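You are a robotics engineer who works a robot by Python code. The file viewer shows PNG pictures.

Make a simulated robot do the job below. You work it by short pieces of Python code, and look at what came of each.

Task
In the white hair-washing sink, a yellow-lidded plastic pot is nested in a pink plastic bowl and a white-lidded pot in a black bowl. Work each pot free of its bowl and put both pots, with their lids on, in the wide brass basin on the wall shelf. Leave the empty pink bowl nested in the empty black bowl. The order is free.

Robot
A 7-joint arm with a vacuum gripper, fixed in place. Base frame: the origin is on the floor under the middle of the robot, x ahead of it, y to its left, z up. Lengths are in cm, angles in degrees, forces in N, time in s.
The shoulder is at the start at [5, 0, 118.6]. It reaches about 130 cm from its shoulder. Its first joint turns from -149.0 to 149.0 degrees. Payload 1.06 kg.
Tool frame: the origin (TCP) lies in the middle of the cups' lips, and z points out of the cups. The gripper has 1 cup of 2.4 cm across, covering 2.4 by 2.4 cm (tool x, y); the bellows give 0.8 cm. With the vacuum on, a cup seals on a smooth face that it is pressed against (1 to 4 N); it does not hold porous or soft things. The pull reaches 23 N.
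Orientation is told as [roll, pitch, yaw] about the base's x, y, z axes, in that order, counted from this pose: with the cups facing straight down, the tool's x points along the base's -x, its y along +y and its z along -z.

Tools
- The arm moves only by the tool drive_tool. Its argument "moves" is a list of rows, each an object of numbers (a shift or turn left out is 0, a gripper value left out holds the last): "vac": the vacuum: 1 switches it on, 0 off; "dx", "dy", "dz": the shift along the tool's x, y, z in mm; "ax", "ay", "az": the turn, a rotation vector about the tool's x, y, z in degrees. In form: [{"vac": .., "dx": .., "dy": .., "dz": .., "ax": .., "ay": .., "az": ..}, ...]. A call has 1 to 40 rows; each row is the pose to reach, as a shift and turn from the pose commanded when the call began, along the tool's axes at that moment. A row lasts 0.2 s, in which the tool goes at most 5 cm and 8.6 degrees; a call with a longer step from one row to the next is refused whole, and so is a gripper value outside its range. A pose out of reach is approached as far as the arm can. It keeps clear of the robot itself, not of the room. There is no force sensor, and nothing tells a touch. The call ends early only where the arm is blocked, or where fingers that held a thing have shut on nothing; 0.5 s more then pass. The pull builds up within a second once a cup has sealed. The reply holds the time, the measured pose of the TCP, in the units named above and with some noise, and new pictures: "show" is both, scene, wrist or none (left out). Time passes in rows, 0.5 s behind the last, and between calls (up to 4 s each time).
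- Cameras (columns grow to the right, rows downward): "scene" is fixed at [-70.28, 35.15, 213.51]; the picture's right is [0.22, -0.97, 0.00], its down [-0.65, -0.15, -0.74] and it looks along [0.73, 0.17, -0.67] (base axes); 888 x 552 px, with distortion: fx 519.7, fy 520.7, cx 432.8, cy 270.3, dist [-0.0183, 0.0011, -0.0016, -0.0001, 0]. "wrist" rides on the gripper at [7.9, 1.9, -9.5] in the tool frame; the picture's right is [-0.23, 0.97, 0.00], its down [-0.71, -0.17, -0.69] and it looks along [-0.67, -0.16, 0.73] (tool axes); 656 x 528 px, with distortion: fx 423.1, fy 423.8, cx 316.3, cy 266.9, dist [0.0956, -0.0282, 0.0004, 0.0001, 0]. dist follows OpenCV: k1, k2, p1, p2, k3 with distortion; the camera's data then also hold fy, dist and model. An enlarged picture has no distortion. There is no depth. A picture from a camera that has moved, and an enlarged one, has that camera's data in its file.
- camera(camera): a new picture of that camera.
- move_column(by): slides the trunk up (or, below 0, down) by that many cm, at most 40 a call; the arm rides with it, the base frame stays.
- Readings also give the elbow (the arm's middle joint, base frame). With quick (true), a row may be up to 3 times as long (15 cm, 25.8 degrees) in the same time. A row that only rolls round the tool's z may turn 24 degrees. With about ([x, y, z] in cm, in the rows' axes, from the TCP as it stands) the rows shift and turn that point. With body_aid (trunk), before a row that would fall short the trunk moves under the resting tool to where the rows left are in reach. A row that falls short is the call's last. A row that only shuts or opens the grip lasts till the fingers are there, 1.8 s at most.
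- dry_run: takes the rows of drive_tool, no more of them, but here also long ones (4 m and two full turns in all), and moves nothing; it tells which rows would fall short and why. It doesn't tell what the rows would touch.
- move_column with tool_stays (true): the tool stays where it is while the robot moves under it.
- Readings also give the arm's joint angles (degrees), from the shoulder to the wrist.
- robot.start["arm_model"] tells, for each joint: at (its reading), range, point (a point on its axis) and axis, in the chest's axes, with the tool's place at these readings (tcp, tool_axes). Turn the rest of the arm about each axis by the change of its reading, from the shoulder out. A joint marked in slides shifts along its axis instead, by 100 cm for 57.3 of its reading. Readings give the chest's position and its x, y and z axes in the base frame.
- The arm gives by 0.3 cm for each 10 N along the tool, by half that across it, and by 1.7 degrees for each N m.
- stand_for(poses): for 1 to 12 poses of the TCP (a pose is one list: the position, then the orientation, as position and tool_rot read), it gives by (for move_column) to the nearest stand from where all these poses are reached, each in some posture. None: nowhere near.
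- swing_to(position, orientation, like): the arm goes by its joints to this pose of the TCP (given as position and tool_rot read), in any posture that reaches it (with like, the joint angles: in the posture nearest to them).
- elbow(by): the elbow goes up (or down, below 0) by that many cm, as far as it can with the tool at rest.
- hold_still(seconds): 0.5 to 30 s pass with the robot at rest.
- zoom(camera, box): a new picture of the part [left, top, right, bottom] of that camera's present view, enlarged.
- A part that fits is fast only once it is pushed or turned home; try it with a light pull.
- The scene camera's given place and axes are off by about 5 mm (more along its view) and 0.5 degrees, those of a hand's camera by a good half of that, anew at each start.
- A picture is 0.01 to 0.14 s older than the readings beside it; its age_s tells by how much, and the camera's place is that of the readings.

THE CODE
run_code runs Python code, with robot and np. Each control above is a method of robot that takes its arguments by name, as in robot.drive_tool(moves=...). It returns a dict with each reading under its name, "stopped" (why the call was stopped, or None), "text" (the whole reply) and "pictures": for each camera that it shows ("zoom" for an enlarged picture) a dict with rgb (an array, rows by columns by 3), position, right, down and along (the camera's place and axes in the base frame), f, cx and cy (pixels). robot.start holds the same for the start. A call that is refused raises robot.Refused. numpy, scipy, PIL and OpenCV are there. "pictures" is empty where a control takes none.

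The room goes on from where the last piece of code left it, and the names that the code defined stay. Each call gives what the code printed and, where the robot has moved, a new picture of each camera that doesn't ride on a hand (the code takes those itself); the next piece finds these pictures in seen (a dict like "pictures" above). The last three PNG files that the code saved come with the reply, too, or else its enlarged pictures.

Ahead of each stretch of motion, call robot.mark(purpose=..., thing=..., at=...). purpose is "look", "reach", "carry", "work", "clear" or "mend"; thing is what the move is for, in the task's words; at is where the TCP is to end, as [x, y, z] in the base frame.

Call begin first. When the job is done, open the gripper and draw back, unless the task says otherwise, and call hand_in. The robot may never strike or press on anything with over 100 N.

Request:
begin()

```text
The code runs in /workdir/runs/start0.
time: 0.0
position: [69.43, 31.68, 113.05]
tool_rot: [0.0, 0.0, -0.1]
joint angles: [-26.2, 100.9, 7.2, 7.2, 0.0, -100.9, 26.2]
elbow: [60.68, 27.6, 130.17]
trunk travel left (down, up): [-68.1, 2.9]
chest position: [-0.02, -0.05, 118.56]
chest axes: [[1.0, 0.0, 0.0], [0.0, 1.0, -0.0001], [0.0, 0.0001, 1.0]]
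at 0 s; pictures: scene
```

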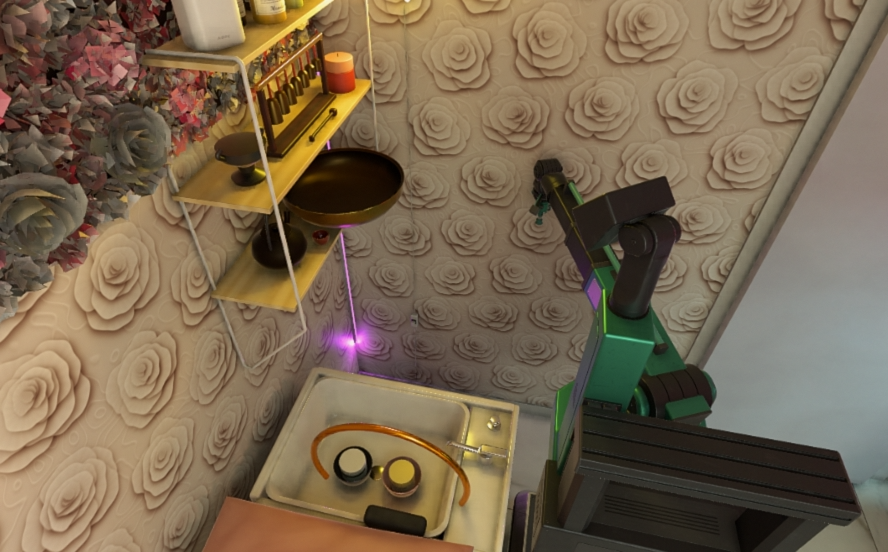

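```python
import json
s=robot.start
for k,v in s.items():
    if k!='pictures': print(k, v)
print(s['pictures'].keys())
from PIL import Image
def save(p,name):
    Image.fromarray(np.asarray(p['rgb']).astype(np.uint8)).save(name)
z1=robot.zoom(camera='scene',box=[300,410,480,530])['pictures']['zoom']
z2=robot.zoom(camera='scene',box=[240,110,440,280])['pictures']['zoom']
w0=robot.camera(camera='wrist')['pictures']['wrist']
save(z1,'z1.png');save(z2,'z2.png');save(w0,'w0.png')
for p in (z1,z2,w0): print({k:(v if k!='rgb' else v.shape) for k,v in p.items()})
```

```text
stopped None
text time: 0.0
position: [69.43, 31.68, 113.05]
tool_rot: [0.0, 0.0, -0.1]
joint angles: [-26.2, 100.9, 7.2, 7.2, 0.0, -100.9, 26.2]
elbow: [60.68, 27.6, 130.17]
trunk travel left (down, up): [-68.1, 2.9]
chest position: [-0.02, -0.05, 118.56]
chest axes: [[1.0, 0.0, 0.0], [0.0, 1.0, -0.0001], [0.0, 0.0001, 1.0]]
time 0.0
position [69.43, 31.68, 113.05]
tool_rot [0.0, 0.0, -0.1]
joint angles [-26.2, 100.9, 7.2, 7.2, 0.0, -100.9, 26.2]
elbow [60.68, 27.6, 130.17]
trunk travel left (down, up) [-68.1, 2.9]
chest position [-0.02, -0.05, 118.56]
chest axes [[1.0, 0.0, 0.0], [0.0, 1.0, -0.0001], [0.0, 0.0001, 1.0]]
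arm_model {'at': [-26.23, 100.87, 7.19, 7.19, 0.0, -100.87, 26.22], 'range': [[-147.0, 147.0], [38.0, 138.0], [0.0, 18.0], [0.0, 18.0], [-164.0, 164.0], [-115.0, 115.0], [-172.0, 172.0]], 'point': [[5.0, -0.01, -12.99], [5.0, -0.01, 0.01], [47.77, 21.05, 9.16], [60.58, 27.36, 11.91], [60.58, 27.36, 11.91], [69.39, 31.7, 13.79], [69.39, 31.7, 7.29]], 'axis': [[0.0, 0.0001, -1.0], [0.4419, -0.897, -0.0001], [0.881, 0.434, 0.1886], [0.881, 0.434, 0.1886], [0.881, 0.434, 0.1886], [0.4419, -0.897, -0.0001], [0.0001, 0.0002, -1.0]], 'slides': [False, False, True, True, False, False, False], 'tcp': [69.39, 31.71, -5.51], 'tool_axes': [[-1.0, -0.0001, -0.0001], [-0.0001, 1.0, 0.0002], [0.0001, 0.0002, -1.0]]}
dict_keys(['scene', 'wrist'])
{'position': array([-70.28,  35.15, 213.51]), 'right': array([ 0.2225, -0.9749,  0.    ]), 'down': array([-0.6515, -0.1486, -0.744 ]), 'along': array([ 0.7253,  0.1655, -0.6682]), 'f': 2347.5, 'cx': 638.7, 'cy': -631.5, 'age_s': 0.078, 'rgb': (549, 888, 3)}
{'position': array([-70.28,  35.15, 213.51]), 'right': array([ 0.2225, -0.9749,  0.    ]), 'down': array([-0.6515, -0.1486, -0.744 ]), 'along': array([ 0.7253,  0.1655, -0.6682]), 'f': 1678.3, 'cx': 744.6, 'cy': 517.5, 'age_s': 0.078, 'rgb': (549, 888, 3)}
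{'position': array([ 61.34,  33.75, 122.27]), 'right': array([ 2.341e-01,  9.722e-01, -3.000e-04]), 'down': array([ 0.7077, -0.1702,  0.6856]), 'along': array([ 0.6665, -0.1608, -0.7279]), 'f': 423.1, 'cx': 316.3, 'cy': 266.9, 'fy': 423.8, 'dist': array([ 0.0956, -0.0282,  0.0004,  0.0001,  0.    ]), 'model': 'radial', 'age_s': 0.039, 'rgb': (528, 656, 3)}
at 0 s; pictures: z1.png, z2.png, w0.png
```

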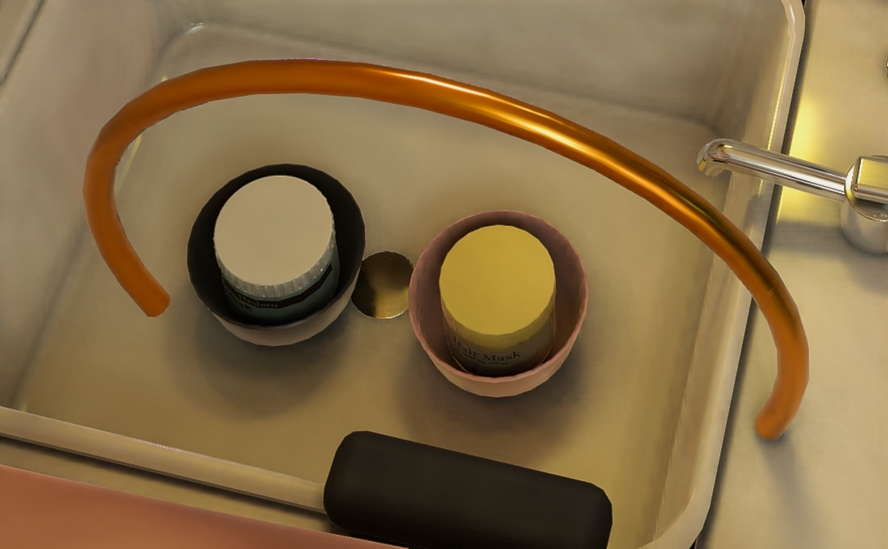

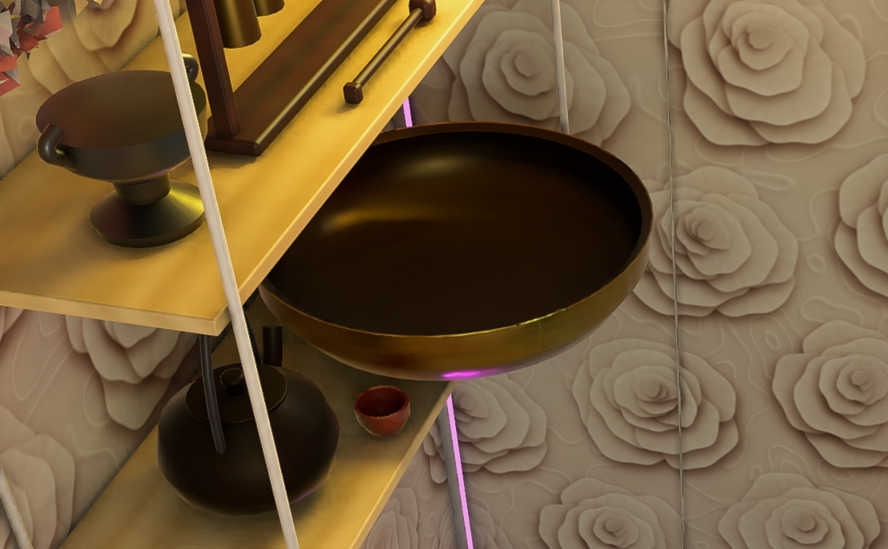

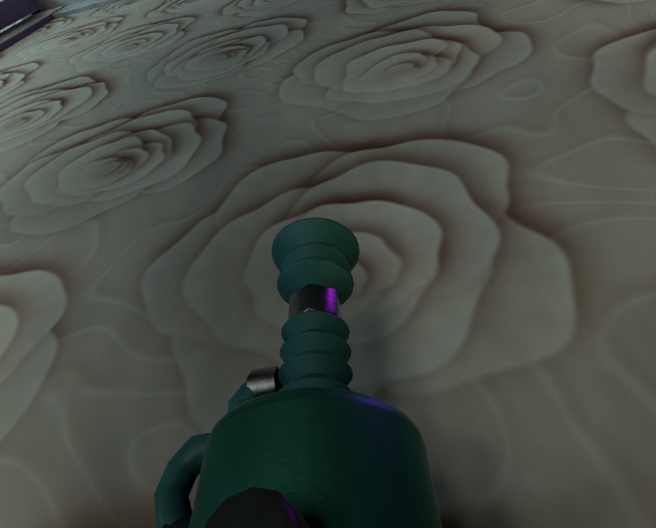

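```python
sc=robot.camera(camera='scene')['pictures']['scene']
print({k:(v if k!='rgb' else v.shape) for k,v in sc.items()})
Image.fromarray(sc['rgb']).resize((1776,1104),Image.LANCZOS).save('sc.png')
z3=robot.zoom(camera='scene',box=[200,330,560,552])['pictures']['zoom']
z4=robot.zoom(camera='scene',box=[480,130,760,430])['pictures']['zoom']
save(z3,'z3.png');save(z4,'z4.png')
import cv2
def ray(p,u,v):
    f=p['f'];fy=p.get('fy',f)
    if 'dist' in p:
        K=np.array([[f,0,p['cx']],[0,fy,p['cy']],[0,0,1.]])
        x,y=cv2.undistortPoints(np.array([[[u,v]]],float),K,np.array(p['dist'],float))[0,0]
    else: x,y=(u-p['cx'])/f,(v-p['cy'])/fy
    d=np.array(p['along'])+x*np.array(p['right'])+y*np.array(p['down'])
    return np.array(p['position'],float),d/np.linalg.norm(d)
def atz(p,u,v,z):
    o,d=ray(p,u,v);return o+d*(z-o[2])/d[2]
def proj(p,P):
    P=np.atleast_2d(np.array(P,float))-np.array(p['position'])
    c=np.stack([P@p['right'],P@p['down'],P@p['along']],1)
    f=p['f'];fy=p.get('fy',f)
    x=c[:,0]/c[:,2];y=c[:,1]/c[:,2]
    if 'dist' in p:
        k1,k2,p1,p2,k3=p['dist'];r2=x*x+y*y;g=1+k1*r2+k2*r2**2+k3*r2**3
        x,y=x*g+2*p1*x*y+p2*(r2+2*x*x),y*g+p1*(r2+2*y*y)+2*p2*x*y
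    return np.stack([f*x+p['cx'],fy*y+p['cy']],1)
np.set_printoptions(precision=2,suppress=True)
for z in (60,70,80,90,100): print(z,atz(z1,275,230,z),atz(z1,498,279,z))
for z in (120,130,140,150,160): print(z,atz(z2,450,230,z),atz(z2,652,220,z))
```

```text
{'position': array([-70.28,  35.15, 213.51]), 'right': array([ 0.2225, -0.9749,  0.    ]), 'down': array([-0.6515, -0.1486, -0.744 ]), 'along': array([ 0.7253,  0.1655, -0.6682]), 'f': 519.7, 'cx': 432.8, 'cy': 270.3, 'fy': 520.7, 'dist': array([-0.0183,  0.0011, -0.0016, -0.0001,  0.    ]), 'model': 'radial', 'age_s': 0.078, 'rgb': (552, 888, 3)}
60 [ 3.4  77.88 60.  ] [ 3.41 61.83 60.  ]
70 [-1.4 75.1 70. ] [-1.39 60.09 70.  ]
80 [-6.2  72.31 80.  ] [-6.19 58.36 80.  ]
90 [-11.    69.53  90.  ] [-10.99  56.62  90.  ]
100 [-15.8   66.75 100.  ] [-15.79  54.88 100.  ]
120 [ 67.69  97.76 120.  ] [ 74.18  77.98 120.  ]
130 [ 52.93  91.07 130.  ] [ 58.73  73.4  130.  ]
140 [ 38.18  84.37 140.  ] [ 43.28  68.82 140.  ]
150 [ 23.43  77.68 150.  ] [ 27.83  64.24 150.  ]
160 [  8.67  70.98 160.  ] [ 12.38  59.66 160.  ]
at 0 s; pictures: sc.png, z3.png, z4.png
```

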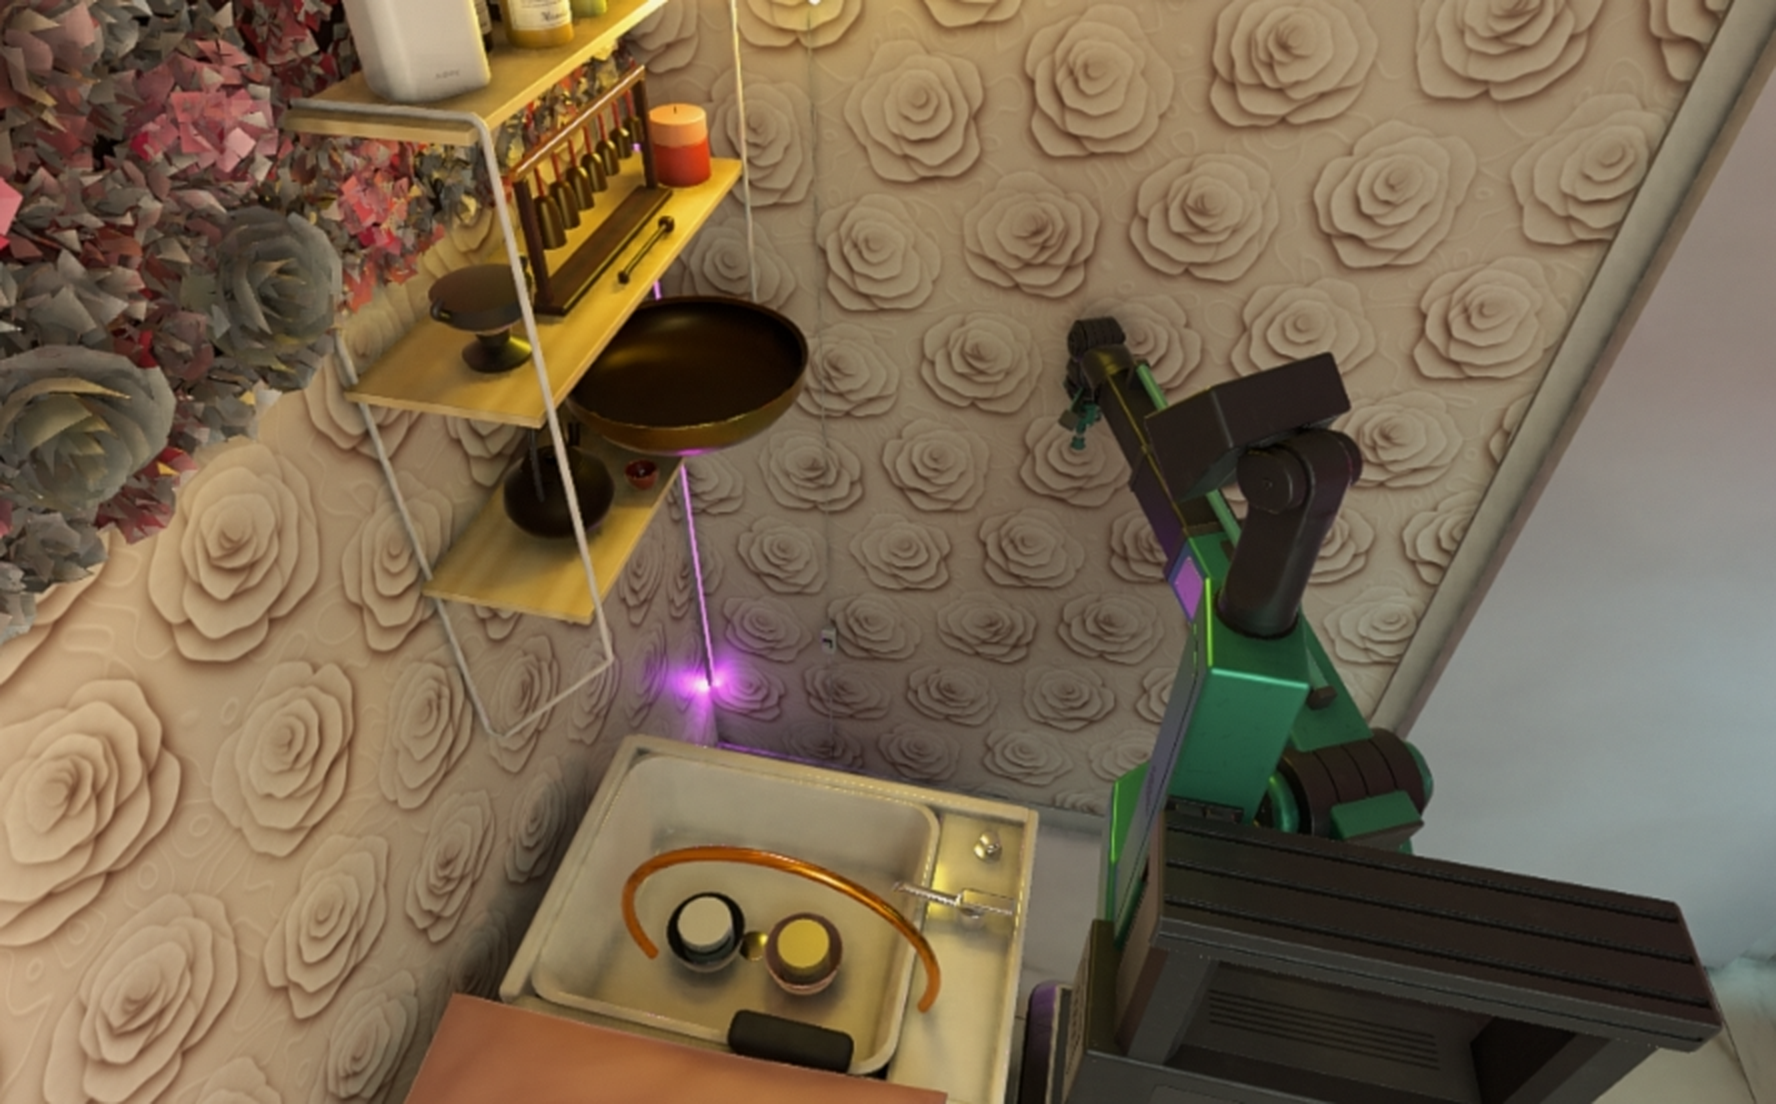

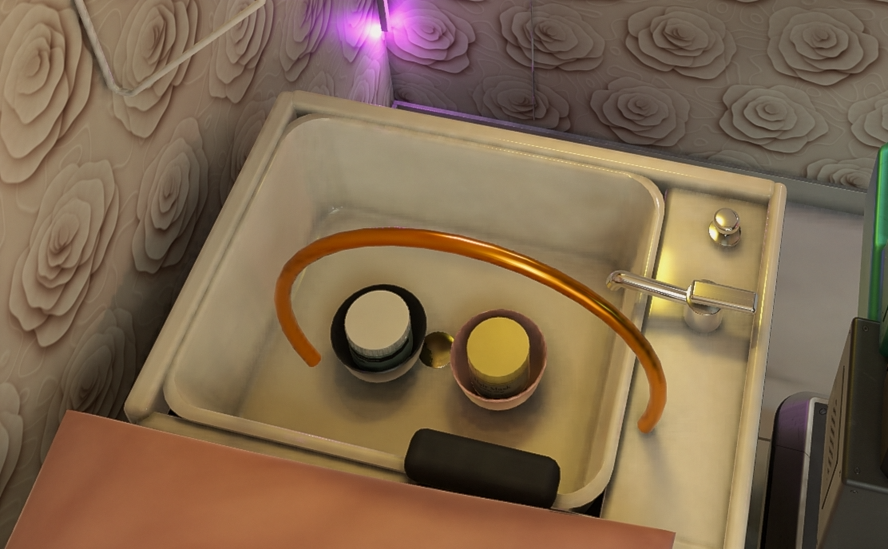

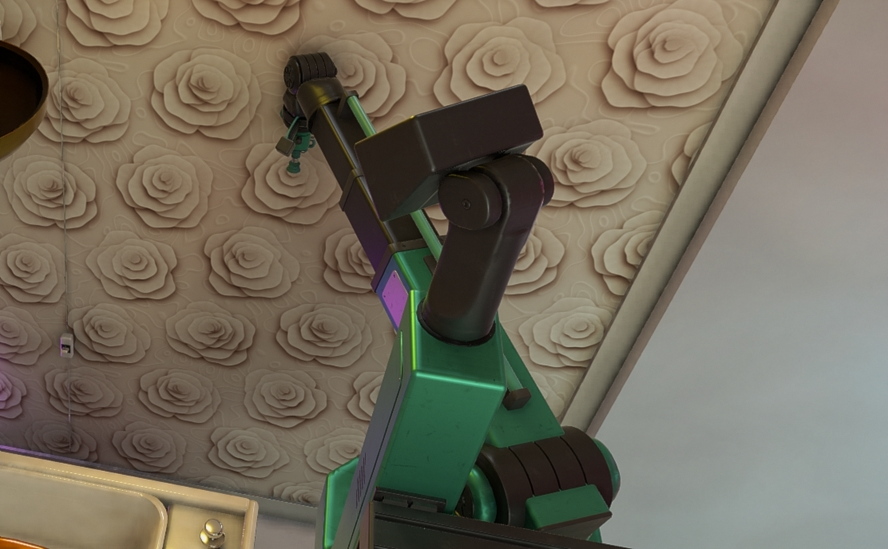

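```python
def aty(p,u,v,y):
    o,d=ray(p,u,v);return o+d*(y-o[1])/d[1]
def atx(p,u,v,x):
    o,d=ray(p,u,v);return o+d*(x-o[0])/d[0]
print('corner',atz(sc,359,373,0),atz(sc,359,373,8),atz(sc,520,414,0),atz(sc,548,420,0))
for Y in (95,100,105,110):
    print(Y,'mid shelf back',aty(sc,173,197,Y),'low shelf back',aty(sc,212,296,Y),'top',aty(sc,143,55,Y),'frame',aty(sc,247,369,Y))
for z in (70,80,90):
    print(z,[atz(z3,*q,z) for q in [(283,92),(786,183),(125,415),(745,545)]])
z5=robot.zoom(camera='scene',box=[130,0,450,390])['pictures']['zoom'];save(z5,'z5.png')
z6=robot.zoom(camera='scene',box=[325,435,430,505])['pictures']['zoom'];save(z6,'z6.png')
z7=robot.zoom(camera='scene',box=[270,135,420,260])['pictures']['zoom']
Image.fromarray((255*(z7['rgb']/255.)**0.5).astype(np.uint8)).save('z7.png')
```

```text
corner [ 77.66 107.12  -0.  ] [ 72.11 104.42   8.  ] [71.94 25.45  0.  ] [71.59 12.36  0.  ]
95 mid shelf back [ -7.82  95.   163.63] low shelf back [ -7.89  95.   139.93] top [ -2.99  95.   185.79] frame [ -6.2   95.   113.96]
100 mid shelf back [ -2.6  100.   159.46] low shelf back [ -2.68 100.   133.79] top [  2.63 100.   183.47] frame [ -0.85 100.   105.65]
105 mid shelf back [  2.62 105.   155.29] low shelf back [  2.53 105.   127.64] top [  8.26 105.   181.15] frame [  4.51 105.    97.33]
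110 mid shelf back [  7.84 110.   151.13] low shelf back [  7.74 110.   121.49] top [ 13.88 110.   178.84] frame [  9.86 110.    89.02]
70 [array([27.84, 99.4 , 70.  ]), array([28.67, 29.25, 70.  ]), array([-18.64,  99.22,  70.  ]), array([-16.7 ,  28.96,  70.  ])]
80 [array([21.  , 94.92, 80.  ]), array([21.78, 29.66, 80.  ]), array([-22.24,  94.76,  80.  ]), array([-20.43,  29.39,  80.  ])]
90 [array([14.17, 90.44, 90.  ]), array([14.88, 30.07, 90.  ]), array([-25.84,  90.29,  90.  ]), array([-24.17,  29.82,  90.  ])]
at 0 s; pictures: z5.png, z6.png, z7.png
```

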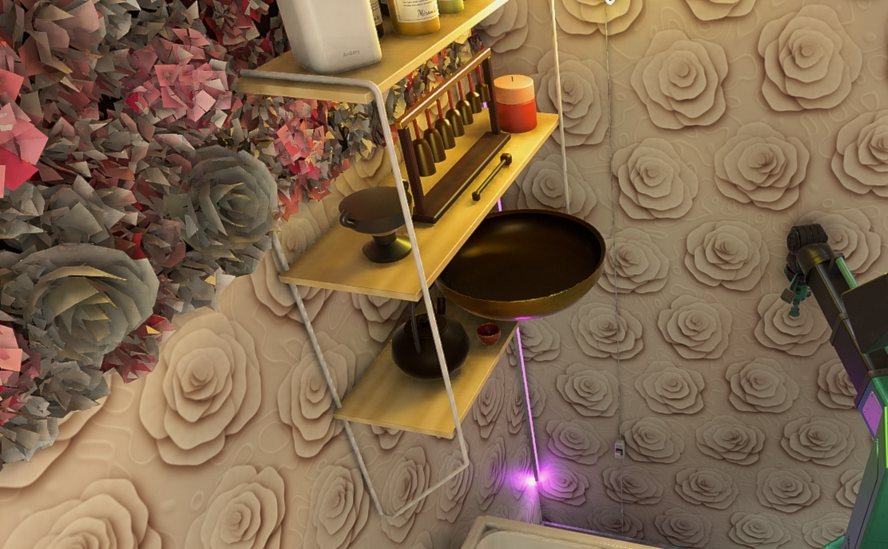

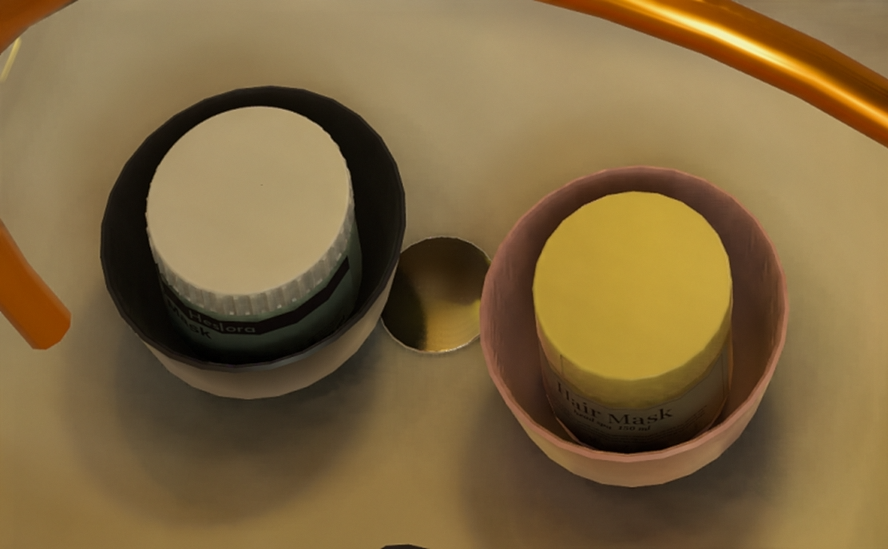

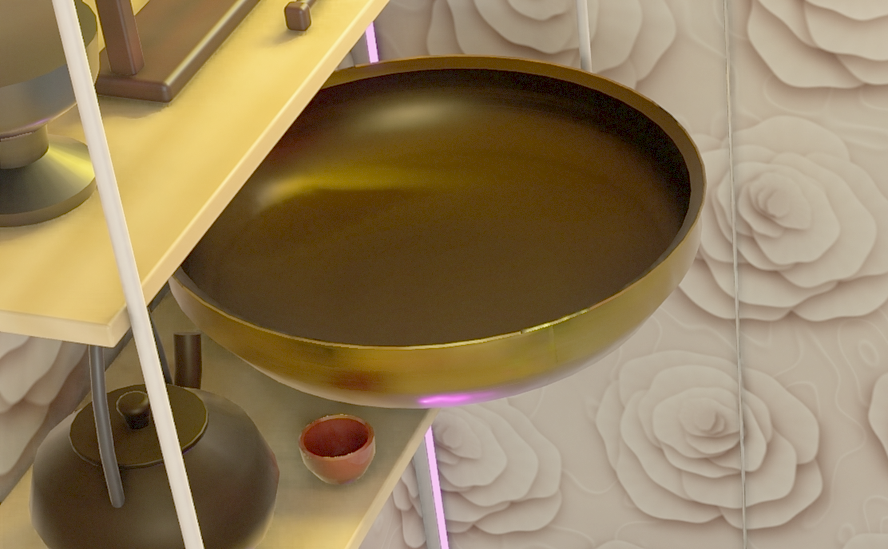

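```python
hp=[(157,305),(125,262),(102,215),(100,170),(125,125),(180,94),(250,79),(320,77),(400,86),(480,108),(560,138),(640,180),(710,232),(765,290),(792,345),(790,395),(768,430)]
for z in (80,90):
    print(z);print(np.array([atz(z1,*q,z) for q in hp]))
print('neck',atz(z3,410,445,80),atz(z3,556,475,80))
rim=[(705,180),(690,135),(650,100),(580,70),(480,56),(380,62),(330,72),(170,270),(200,305),(260,332),(340,345),(420,347),(520,333),(600,305),(660,265),(695,220)]
from scipy.optimize import least_squares
def fitcirc(P):
    P=np.array(P)[:,:2];A=np.c_[2*P,np.ones(len(P))];b=(P**2).sum(1);s=np.linalg.lstsq(A,b,rcond=None)[0];r=np.sqrt(s[2]+s[0]**2+s[1]**2)
    return s[:2],r,np.std(np.linalg.norm(P-s[:2],axis=1)-r)
for z in (130,135,140,145): print(z,fitcirc([atz(z7,*q,z) for q in rim]))
for z in (125,128,131,134): print('low shelf',z,atz(sc,212,295,z),atz(sc,294,307,z),atz(z7,432,412,z))
for z in (153,156,159): print('mid shelf',z,atz(sc,173,196,z),atz(z7,110,323,z),atz(sc,370,80,z))
print(proj(sc,[[69.43,31.68,113.05],[69.4,31.7,132.35]]), proj(z4,[[69.43,31.68,113.05],[69.4,31.7,132.35],[61.34,33.75,122.27]]))
for X in (74,76,78,80,85): 
    P=[atx(w0,*q,X) for q in [(420,62),(120,165),(345,262)]]
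    print(X,P,proj(z4,P))
```

```text
80
[[-12.21  77.52  80.  ]
 [-10.13  80.38  80.  ]
 [ -7.62  82.88  80.  ]
 [ -4.87  84.15  80.  ]
 [ -1.66  83.81  80.  ]
 [  1.14  81.24  80.  ]
 [  3.14  77.29  80.  ]
 [  4.27  72.99  80.  ]
 [  4.79  67.83  80.  ]
 [  4.42  62.46  80.  ]
 [  3.54  57.03  80.  ]
 [  1.89  51.54  80.  ]
 [ -0.48  46.66  80.  ]
 [ -3.33  42.76  80.  ]
 [ -6.26  40.62  80.  ]
 [ -9.17  40.21  80.  ]
 [-11.41  41.08  80.  ]]
90
[[-16.56  74.35  90.  ]
 [-14.63  76.99  90.  ]
 [-12.32  79.31  90.  ]
 [ -9.77  80.48  90.  ]
 [ -6.8   80.17  90.  ]
 [ -4.21  77.79  90.  ]
 [ -2.36  74.13  90.  ]
 [ -1.32  70.15  90.  ]
 [ -0.84  65.38  90.  ]
 [ -1.17  60.41  90.  ]
 [ -1.99  55.39  90.  ]
 [ -3.52  50.31  90.  ]
 [ -5.71  45.8   90.  ]
 [ -8.34  42.19  90.  ]
 [-11.05  40.21  90.  ]
 [-13.75  39.84  90.  ]
 [-15.82  40.63  90.  ]]
neck [-18.53  64.46  80.  ] [-18.09  49.    80.  ]
130 (array([54.58, 91.58]), np.float64(18.573129069456115), np.float64(0.12714593677689998))
135 (array([47.1, 88.2]), np.float64(17.46109882939804), np.float64(0.11953331931929505))
140 (array([39.63, 84.82]), np.float64(16.349068589339307), np.float64(0.11192070186169237))
145 (array([32.15, 81.44]), np.float64(15.237038349280823), np.float64(0.10430808440408806))
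low shelf 125 [  5.08 107.33 125.  ] [  5.82  86.2  125.  ] [ 37.08  85.66 125.  ]
low shelf 128 [  2.52 104.88 128.  ] [  3.24  84.47 128.  ] [ 33.44  83.95 128.  ]
low shelf 131 [ -0.03 102.44 131.  ] [  0.66  82.74 131.  ] [ 29.8   82.23 131.  ]
low shelf 134 [ -2.58  99.99 134.  ] [ -1.92  81.01 134.  ] [ 26.16  80.52 134.  ]
mid shelf 153 [  5.82 107.97 153.  ] [  6.16  86.34 153.  ] [ 72.83  86.76 153.  ]
mid shelf 156 [  2.05 104.36 156.  ] [  2.37  83.8  156.  ] [ 65.73  84.2  156.  ]
mid shelf 159 [ -1.73 100.75 159.  ] [ -1.42  81.26 159.  ] [ 58.64  81.64 159.  ]
[[539.43 221.4 ]
 [548.18 169.17]] [[294.5  167.08]
 [310.5   72.24]
 [285.91 148.97]]
74 [array([74.  , 38.71, 87.99]), array([74.  , 15.69, 93.69]), array([ 74.  ,  32.01, 108.45])] [[243.56 250.11]
 [366.41 245.58]
 [291.12 172.5 ]]
76 [array([76.  , 39.49, 82.57]), array([76.  , 12.84, 89.18]), array([ 76.  ,  31.73, 106.27])] [[238.18 262.95]
 [377.12 258.43]
 [291.85 175.78]]
78 [array([78.  , 40.28, 77.16]), array([78.  ,  9.99, 84.66]), array([ 78.  ,  31.45, 104.09])] [[233.08 275.13]
 [387.37 270.74]
 [292.55 178.95]]
80 [array([80.  , 41.06, 71.74]), array([80.  ,  7.13, 80.15]), array([ 80.  ,  31.18, 101.9 ])] [[228.24 286.68]
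 [397.21 282.54]
 [293.23 182.02]]
85 [array([85.  , 43.02, 58.2 ]), array([85.  , -0.  , 68.86]), array([85.  , 30.49, 96.45])] [[217.15 313.16]
 [420.1  310.02]
 [294.84 189.3 ]]
at 0 s; pictures: none, as the robot has not moved
```

```python
from scipy.spatial.transform import Rotation as Rot, Slerp
from scipy.interpolate import PchipInterpolator, CubicSpline
R0=np.diag([-1.,1,-1])
def Rof(rpy): return Rot.from_euler('xyz',rpy,degrees=True).as_matrix()@R0
cmd=np.array([69.40,31.68,113.05,0,0,0.])
def rows_of(poses,vac=None):
    Rc=Rof(cmd[3:]);rows=[]
    for q in poses:
        d=Rc.T@(np.array(q[:3])-cmd[:3])*10
        a=Rot.from_matrix(Rc.T@Rof(q[3:])).as_rotvec(degrees=True)
        r=dict(zip(['dx','dy','dz','ax','ay','az'],[round(float(x),3) for x in list(d)+list(a)]))
        if vac is not None: r['vac']=vac
        rows.append(r)
    return rows
def path(wps,v=4.0,w=8.0,ramp=2.5):
    W=np.array([cmd]+[np.array(x,float) for x in wps])
    seg=[max(np.linalg.norm(b[:3]-a[:3])/v,np.linalg.norm(b[3:]-a[3:])/w,1e-3) for a,b in zip(W[:-1],W[1:])]
    t=np.r_[0,np.cumsum(seg)]
    F=PchipInterpolator(t,W,axis=0)
    tt=np.linspace(0,t[-1],1500);Q=F(tt)
    ds=np.maximum(np.linalg.norm(np.diff(Q[:,:3],axis=0),axis=1)/v,np.linalg.norm(np.diff(Q[:,3:],axis=0),axis=1)/w)
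    S=np.r_[0,np.cumsum(ds)]
    n=1
    while True:
        k=np.arange(n)+0.5
        sp=np.minimum(1,np.minimum(k,n-k)/ramp)
        if sp.sum()>=S[-1]: break
        n+=1
    s=np.cumsum(sp)/sp.sum()*S[-1]
    return F(np.interp(s,S,tt))
log=[]
def run(poses,vac=None,show='none',**kw):
    global cmd
    r=robot.drive_tool(moves=rows_of(poses,vac),show=show,**kw)
    cmd=np.array(poses[-1],float)
    print('t',r['time'],'n',len(poses),'stopped',r['stopped'],'pos',r['position'],r['tool_rot'],'cmd',cmd,'J',r['joint angles'],'chest',r['chest position'])
    if r['stopped']: print(r['text'])
    log.append(r);return r
def dry(poses): print(robot.dry_run(moves=rows_of(poses))['text'])
P=path([[36,52,106,0,0,160]],v=3.5)
print(len(P));dry(P)
robot.mark(purpose='reach',thing='yellow-lidded pot',at=[36,52,106])
r=run(P,vac=0,show='both')
w1=r['pictures']['wrist'];s1=r['pictures']['scene']
def up(p,name,k=2,g=1.0):
    a=(255*(p['rgb']/255.)**g).astype(np.uint8)
    Image.fromarray(a).resize((a.shape[1]*k,a.shape[0]*k),Image.LANCZOS).save(name)
up(w1,'w1.png')
```

```text
23
every row is in reach
t 5.1 n 23 stopped None pos [35.9, 51.98, 105.8] [-0.1, 0.1, 159.9] cmd [ 36.  52. 106.   0.   0. 160.] J [-59.3, 96.3, 3.6, 3.6, -0.1, -96.3, -100.6] chest [-0.02, -0.04, 118.56]
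at 5 s; pictures: scene, w1.png
```

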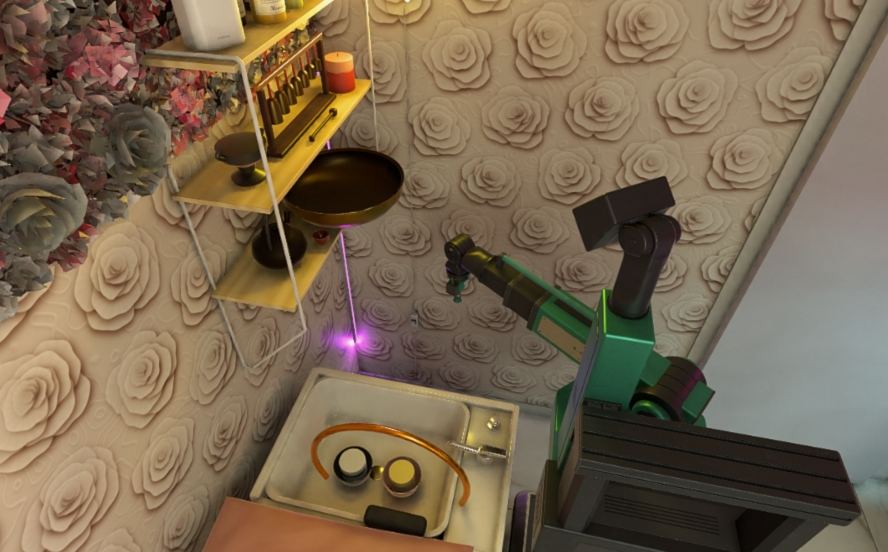

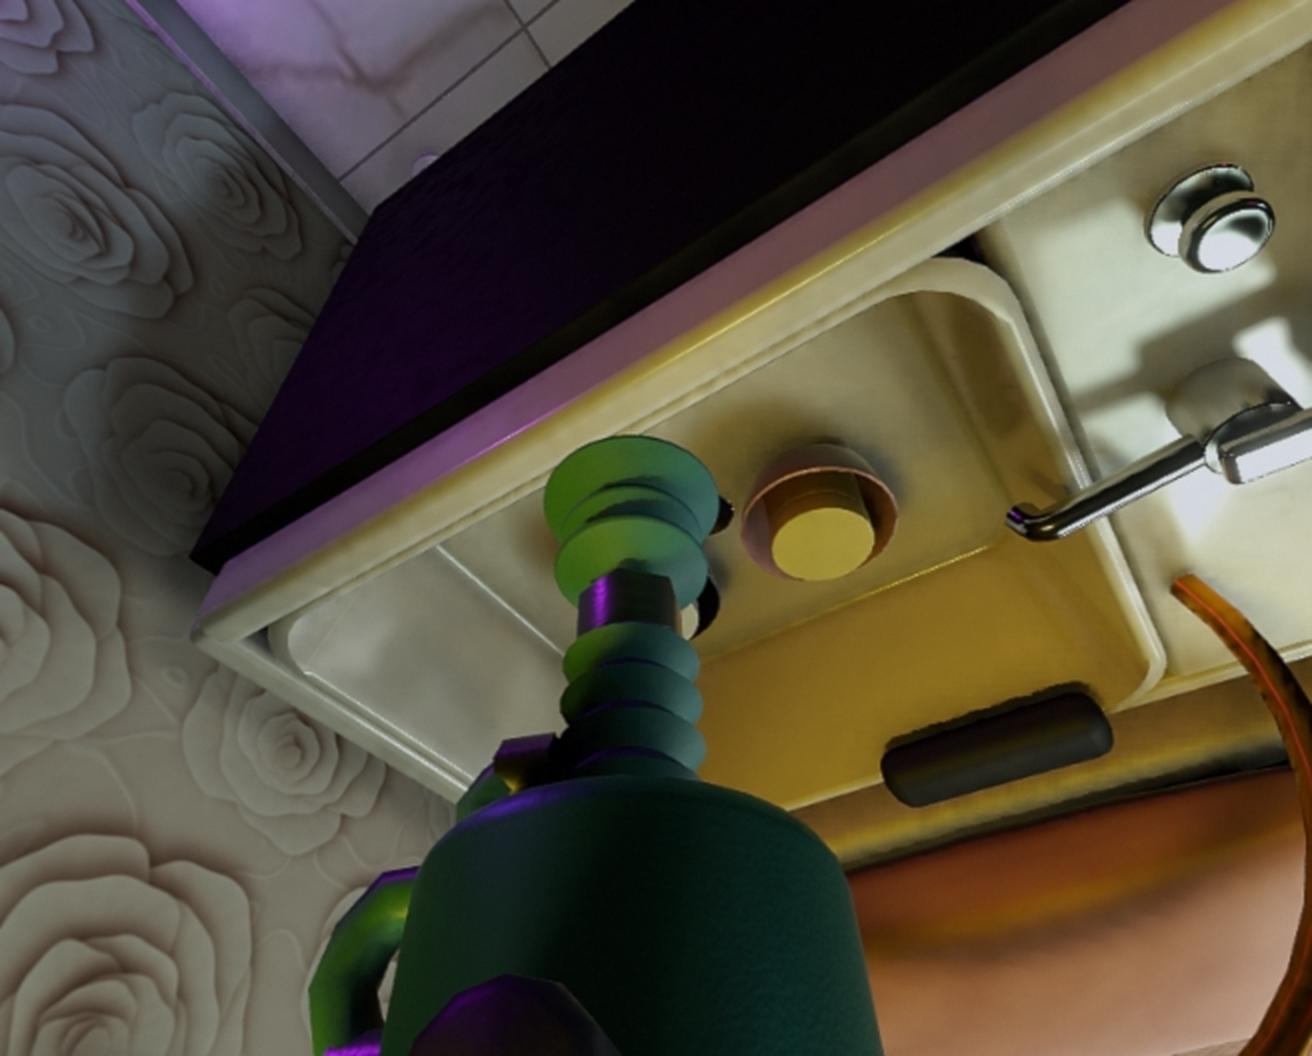

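```python
def tri(*obs):
    A=np.zeros((3,3));b=np.zeros(3);R=[]
    for p,u,v in obs:
        o,d=ray(p,u,v);M=np.eye(3)-np.outer(d,d);A+=M;b+=M@o;R.append((o,M))
    X=np.linalg.solve(A,b);return X,[round(float(np.linalg.norm(M@(X-o))),2) for o,M in R]
def h(u,v): return ((u-0.5)/2,(v-0.5)/2)
print('yellow',tri((z6,633,285),(w1,*h(822,543))))
print('hoop foot',tri((z1,768,435),(w1,*h(1182,584))))
print('spout tip',tri((z1,709,167),(w1,*h(1018,515))))
print('knob top',tri((z3,727,217),(w1,*h(1230,240))))
print('tap top',tri((z3,693,292),(w1,*h(1235,470))))
print('sink corner',tri((z3,283,94),(w1,*h(195,632))))
print('neck',tri((z3,483,455),(w1,*h(1000,760))))
wz=robot.zoom(camera='wrist',box=[350,205,470,305])['pictures']['zoom'];save(wz,'wz.png')
# hoop: match curves
hw=[h(1182,584),h(1230,625),h(1270,675),h(1298,740),h(1315,850),h(1300,950),h(1255,1040)]
hs=CubicSpline(np.arange(len(hp)),np.array(hp,float))(np.linspace(0,len(hp)-1,300))
for q in hw:
    res=[tri((z1,*a),(w1,*q)) for a in hs];e=np.array([sum(x[1]) for x in res]);i=np.argmin(e);print(q,res[i],hs[i])
```

```text
yellow (array([-1.39, 60.05, 69.87]), [0.06, 0.06])
hoop foot (array([-10.32,  41.  ,  76.92]), [0.17, 0.17])
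spout tip (array([ 3.95, 47.52, 79.52]), [0.1, 0.1])
knob top (array([15.37, 35.97, 80.22]), [0.08, 0.08])
tap top (array([ 3.91, 38.28, 81.99]), [0.18, 0.18])
sink corner (array([22.13, 95.75, 78.  ]), [0.07, 0.07])
neck (array([-18.11,  56.24,  80.62]), [0.45, 0.45])
(590.75, 291.75) (array([-5.09, 41.47, 80.7 ]), [0.02, 0.02]) [781.97 317.19]
(614.75, 312.25) (array([-8.13, 40.25, 82.15]), [0.0, 0.0]) [794.1  360.17]
(634.75, 337.25) (array([-9.7 , 39.96, 84.85]), [0.13, 0.13]) [794.28 365.71]
(648.75, 369.75) (array([-10.  ,  40.44,  88.61]), [0.0, 0.0]) [790.08 337.5 ]
(657.25, 424.75) (array([-9.86, 42.56, 94.12]), [0.02, 0.02]) [755.36 277.8 ]
(649.75, 474.75) (array([-9.84, 45.31, 98.2 ]), [0.04, 0.04]) [705.69 228.25]
(627.25, 519.75) (array([ -9.8 ,  48.63, 101.38]), [0.05, 0.05]) [645.82 183.68]
at 5 s; pictures: wz.png
```

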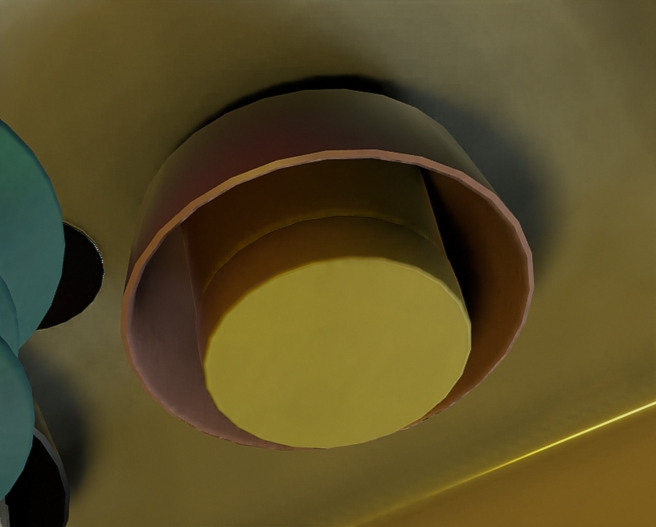

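```python
print(np.array([atx(z1,*q,-10) for q in hp]))
def fit3(obs,x0,fixr=None,fixz=None):
    def res(x):
        z=x[2] if fixz is None else fixz; r=x[3] if fixr is None else fixr
        return np.array([np.linalg.norm(atz(p,*q,z)[:2]-x[:2])-r for p,pts in obs for q in pts])
    s=least_squares(res,x0);return s.x,np.std(s.fun)
yl_s=[(633,191),(690,207),(722,242),(732,290),(716,340),(680,370),(630,380),(580,365),(546,332),(534,285),(548,238),(585,204)]
yl_w=[(204,366),(220,322),(265,283),(320,262),(370,256),(420,269),(457,299),(470,335),(458,380),(420,418),(370,440),(320,447),(265,438),(222,408)]
print('ylid',fit3([(z6,yl_s),(wz,yl_w)],[-1.4,60,70,3.5]))
pr_s=[(640,166),(700,178),(755,217),(783,265),(788,315),(768,380),(728,430),(680,455),(625,462),(570,450),(520,415),(490,368),(481,315),(497,250),(540,200),(590,174)]
pr_w=[(121,325),(135,268),(175,218),(230,180),(300,155),(370,149),(440,162),(490,192),(525,235),(534,280),(520,335),(480,378),(260,446),(200,428),(150,390)]
print('pink rim',fit3([(z6,pr_s),(wz,pr_w)],[-1.4,60,67,5.5]))
wl_s=[(260,106),(310,119),(342,155),(351,200),(336,248),(298,282),(245,295),(195,284),(160,253),(147,210),(160,160),(205,119)]
br_s=[(265,86),(330,102),(380,140),(404,195),(403,255),(378,310),(335,350),(260,372),(195,364),(140,335),(108,290),(100,245),(115,180),(160,125),(210,96)]
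for z in (69,70,71,72): print('wlid',z,fitcirc([atz(z6,*q,z) for q in wl_s]))
for z in (66,67,68): print('brim',z,fitcirc([atz(z6,*q,z) for q in br_s]))
dr_s=[(440,236),(475,245),(400,255),(384,315),(400,342),(435,353),(470,343)]
dr_w=[(66,223),(90,236),(103,265),(96,297),(70,320),(40,329)]
print('drain',fit3([(z6,dr_s),(wz,dr_w)],[1,68,60,2]))
za=robot.zoom(camera='scene',box=[430,220,610,370])['pictures']['zoom'];up(za,'za.png',2,0.6)
print(za['f'], (np.array([36,52,120])-sc['position'])@sc['along'])
print(proj(za,[[36,52,106],[36,52,125.3]]))
```

```text
[[-10.    79.13  74.92]
 [-10.    80.47  79.72]
 [-10.    81.07  85.07]
 [-10.    80.31  90.47]
 [-10.    77.9   96.23]
 [-10.    74.05 100.83]
 [-10.    69.75 103.89]
 [-10.    65.75 105.55]
 [-10.    61.39 106.3 ]
 [-10.    57.18 105.78]
 [-10.    53.02 104.48]
 [-10.    48.84 101.99]
 [-10.    45.09  98.21]
 [-10.    42.    93.3 ]
 [-10.    40.3   87.8 ]
 [-10.    40.15  81.81]
 [-10.    41.22  76.8 ]]
ylid (array([-1.45, 60.01, 70.09,  3.69]), np.float64(0.05592629541560756))
pink rim (array([-1.45, 60.03, 68.1 ,  5.8 ]), np.float64(0.06038523189301211))
wlid 69 (array([-0.91, 75.42]), np.float64(3.875158839601042), np.float64(0.07136454101354497))
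wlid 70 (array([-1.39, 75.14]), np.float64(3.848342987136201), np.float64(0.07087070293304376))
wlid 71 (array([-1.87, 74.87]), np.float64(3.821527134672264), np.float64(0.07037686485253182))
wlid 72 (array([-2.35, 74.59]), np.float64(3.794711282208291), np.float64(0.06988302677203581))
brim 66 (array([-0.51, 75.7 ]), np.float64(5.90931286861731), np.float64(0.1151833774729863))
brim 67 (array([-0.98, 75.42]), np.float64(5.869252446484563), np.float64(0.11440252615800679))
brim 68 (array([-1.45, 75.15]), np.float64(5.829192024354455), np.float64(0.11362167484302357))
drain (array([ 0.01, 68.56, 62.75,  2.37]), np.float64(0.030765637697957326))
1900.9 142.35694099999998
[[214.17 286.67]
 [222.57  99.63]]
at 5 s; pictures: za.png
```

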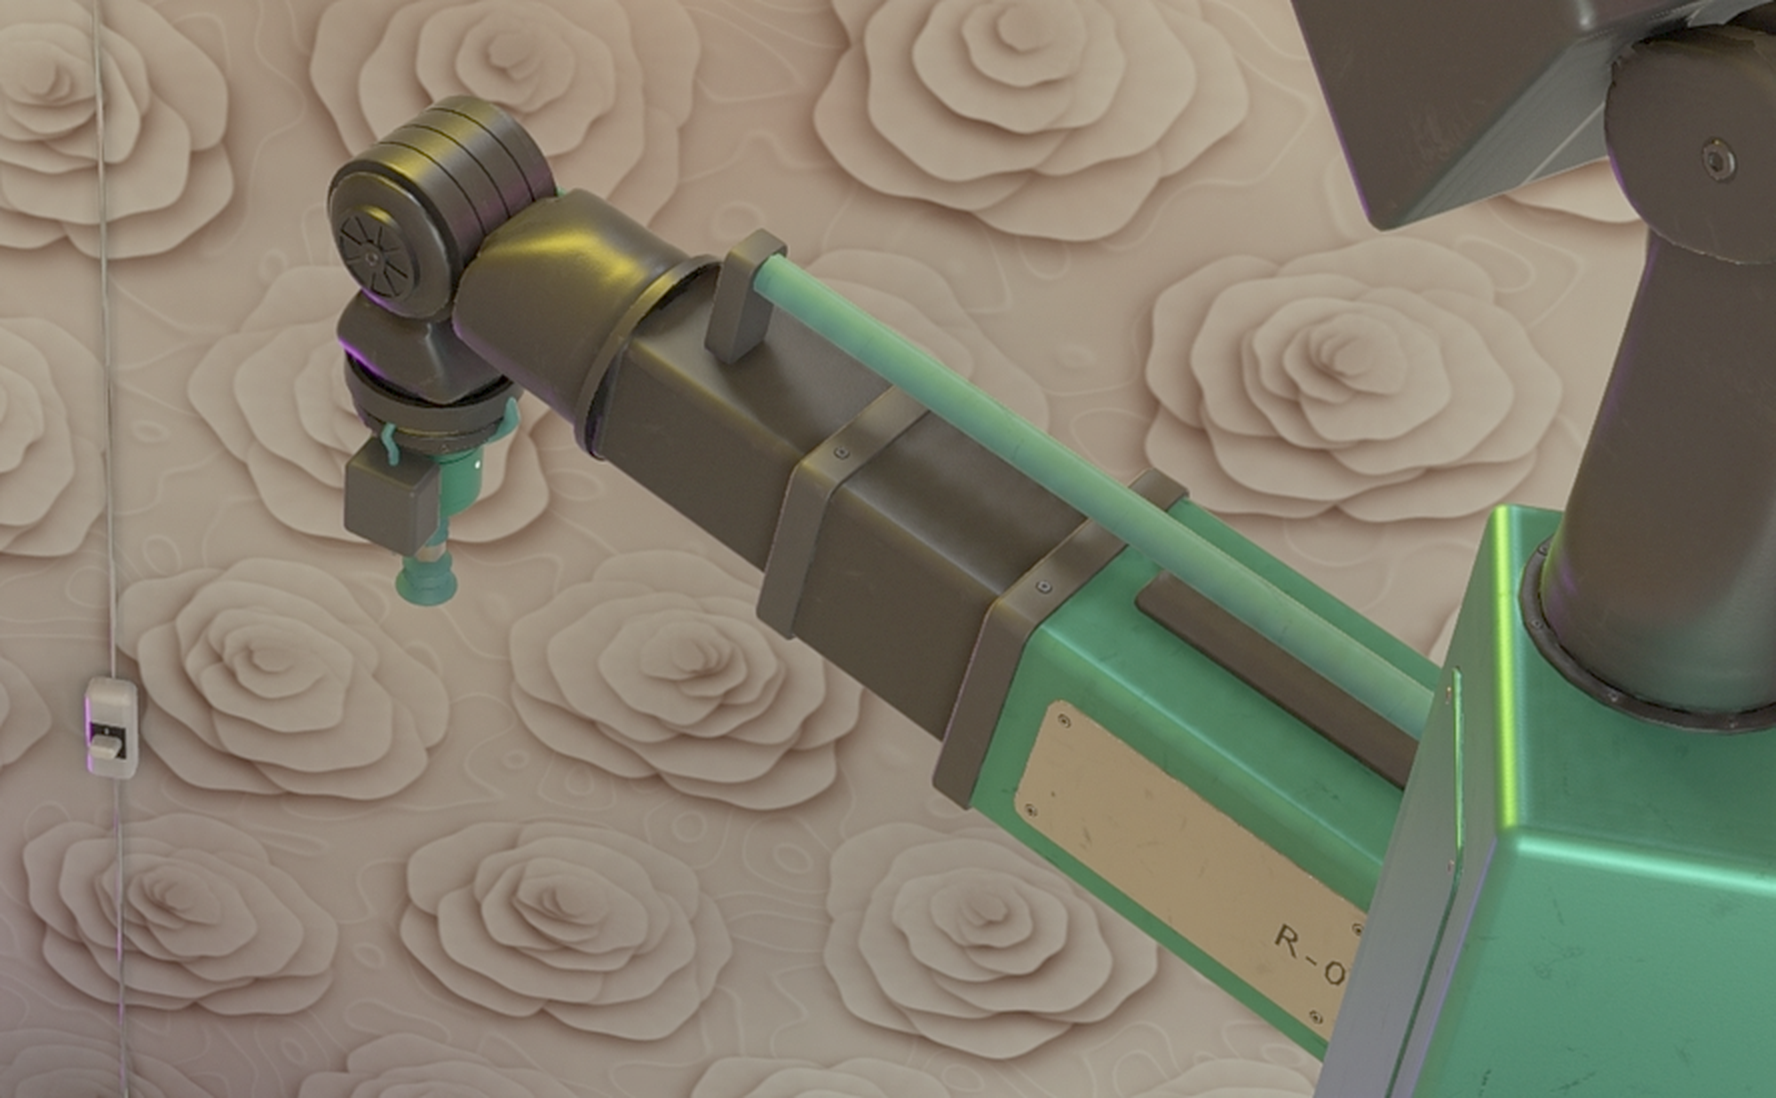

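```python
P=path([[10,57.5,94,0,0,160],[-1.45,60,80,0,0,160],[-1.45,60,74,0,0,160]],v=4)
dry(P)
robot.mark(purpose='reach',thing='yellow-lidded pot',at=[-1.45,60,69.7])
r=run(P,show='both')
w2=r['pictures']['wrist'];up(w2,'w2.png',2,0.7)
```

```text
would fall short: row 13, 14, 15, 16 (row 13: the arm would meet the robot's body; short by 0.5 cm and 0.0 degrees; no clear posture reaches the last pose from here; it does with the tool turned by [-14.0, 5.0, 0.0] degrees about the base axes; with body_aid the robot looks for a place from which the rows are in reach)
t 8.2 n 16 stopped None pos [-1.16, 60.15, 81.51] [-0.1, 0.1, 159.8] cmd [ -1.45  60.    74.     0.     0.   160.  ] J [-96.0, 73.6, 4.3, 4.3, -0.1, -73.6, -63.8] chest [-0.02, -0.05, 118.57]
at 8 s; pictures: scene, w2.png
```

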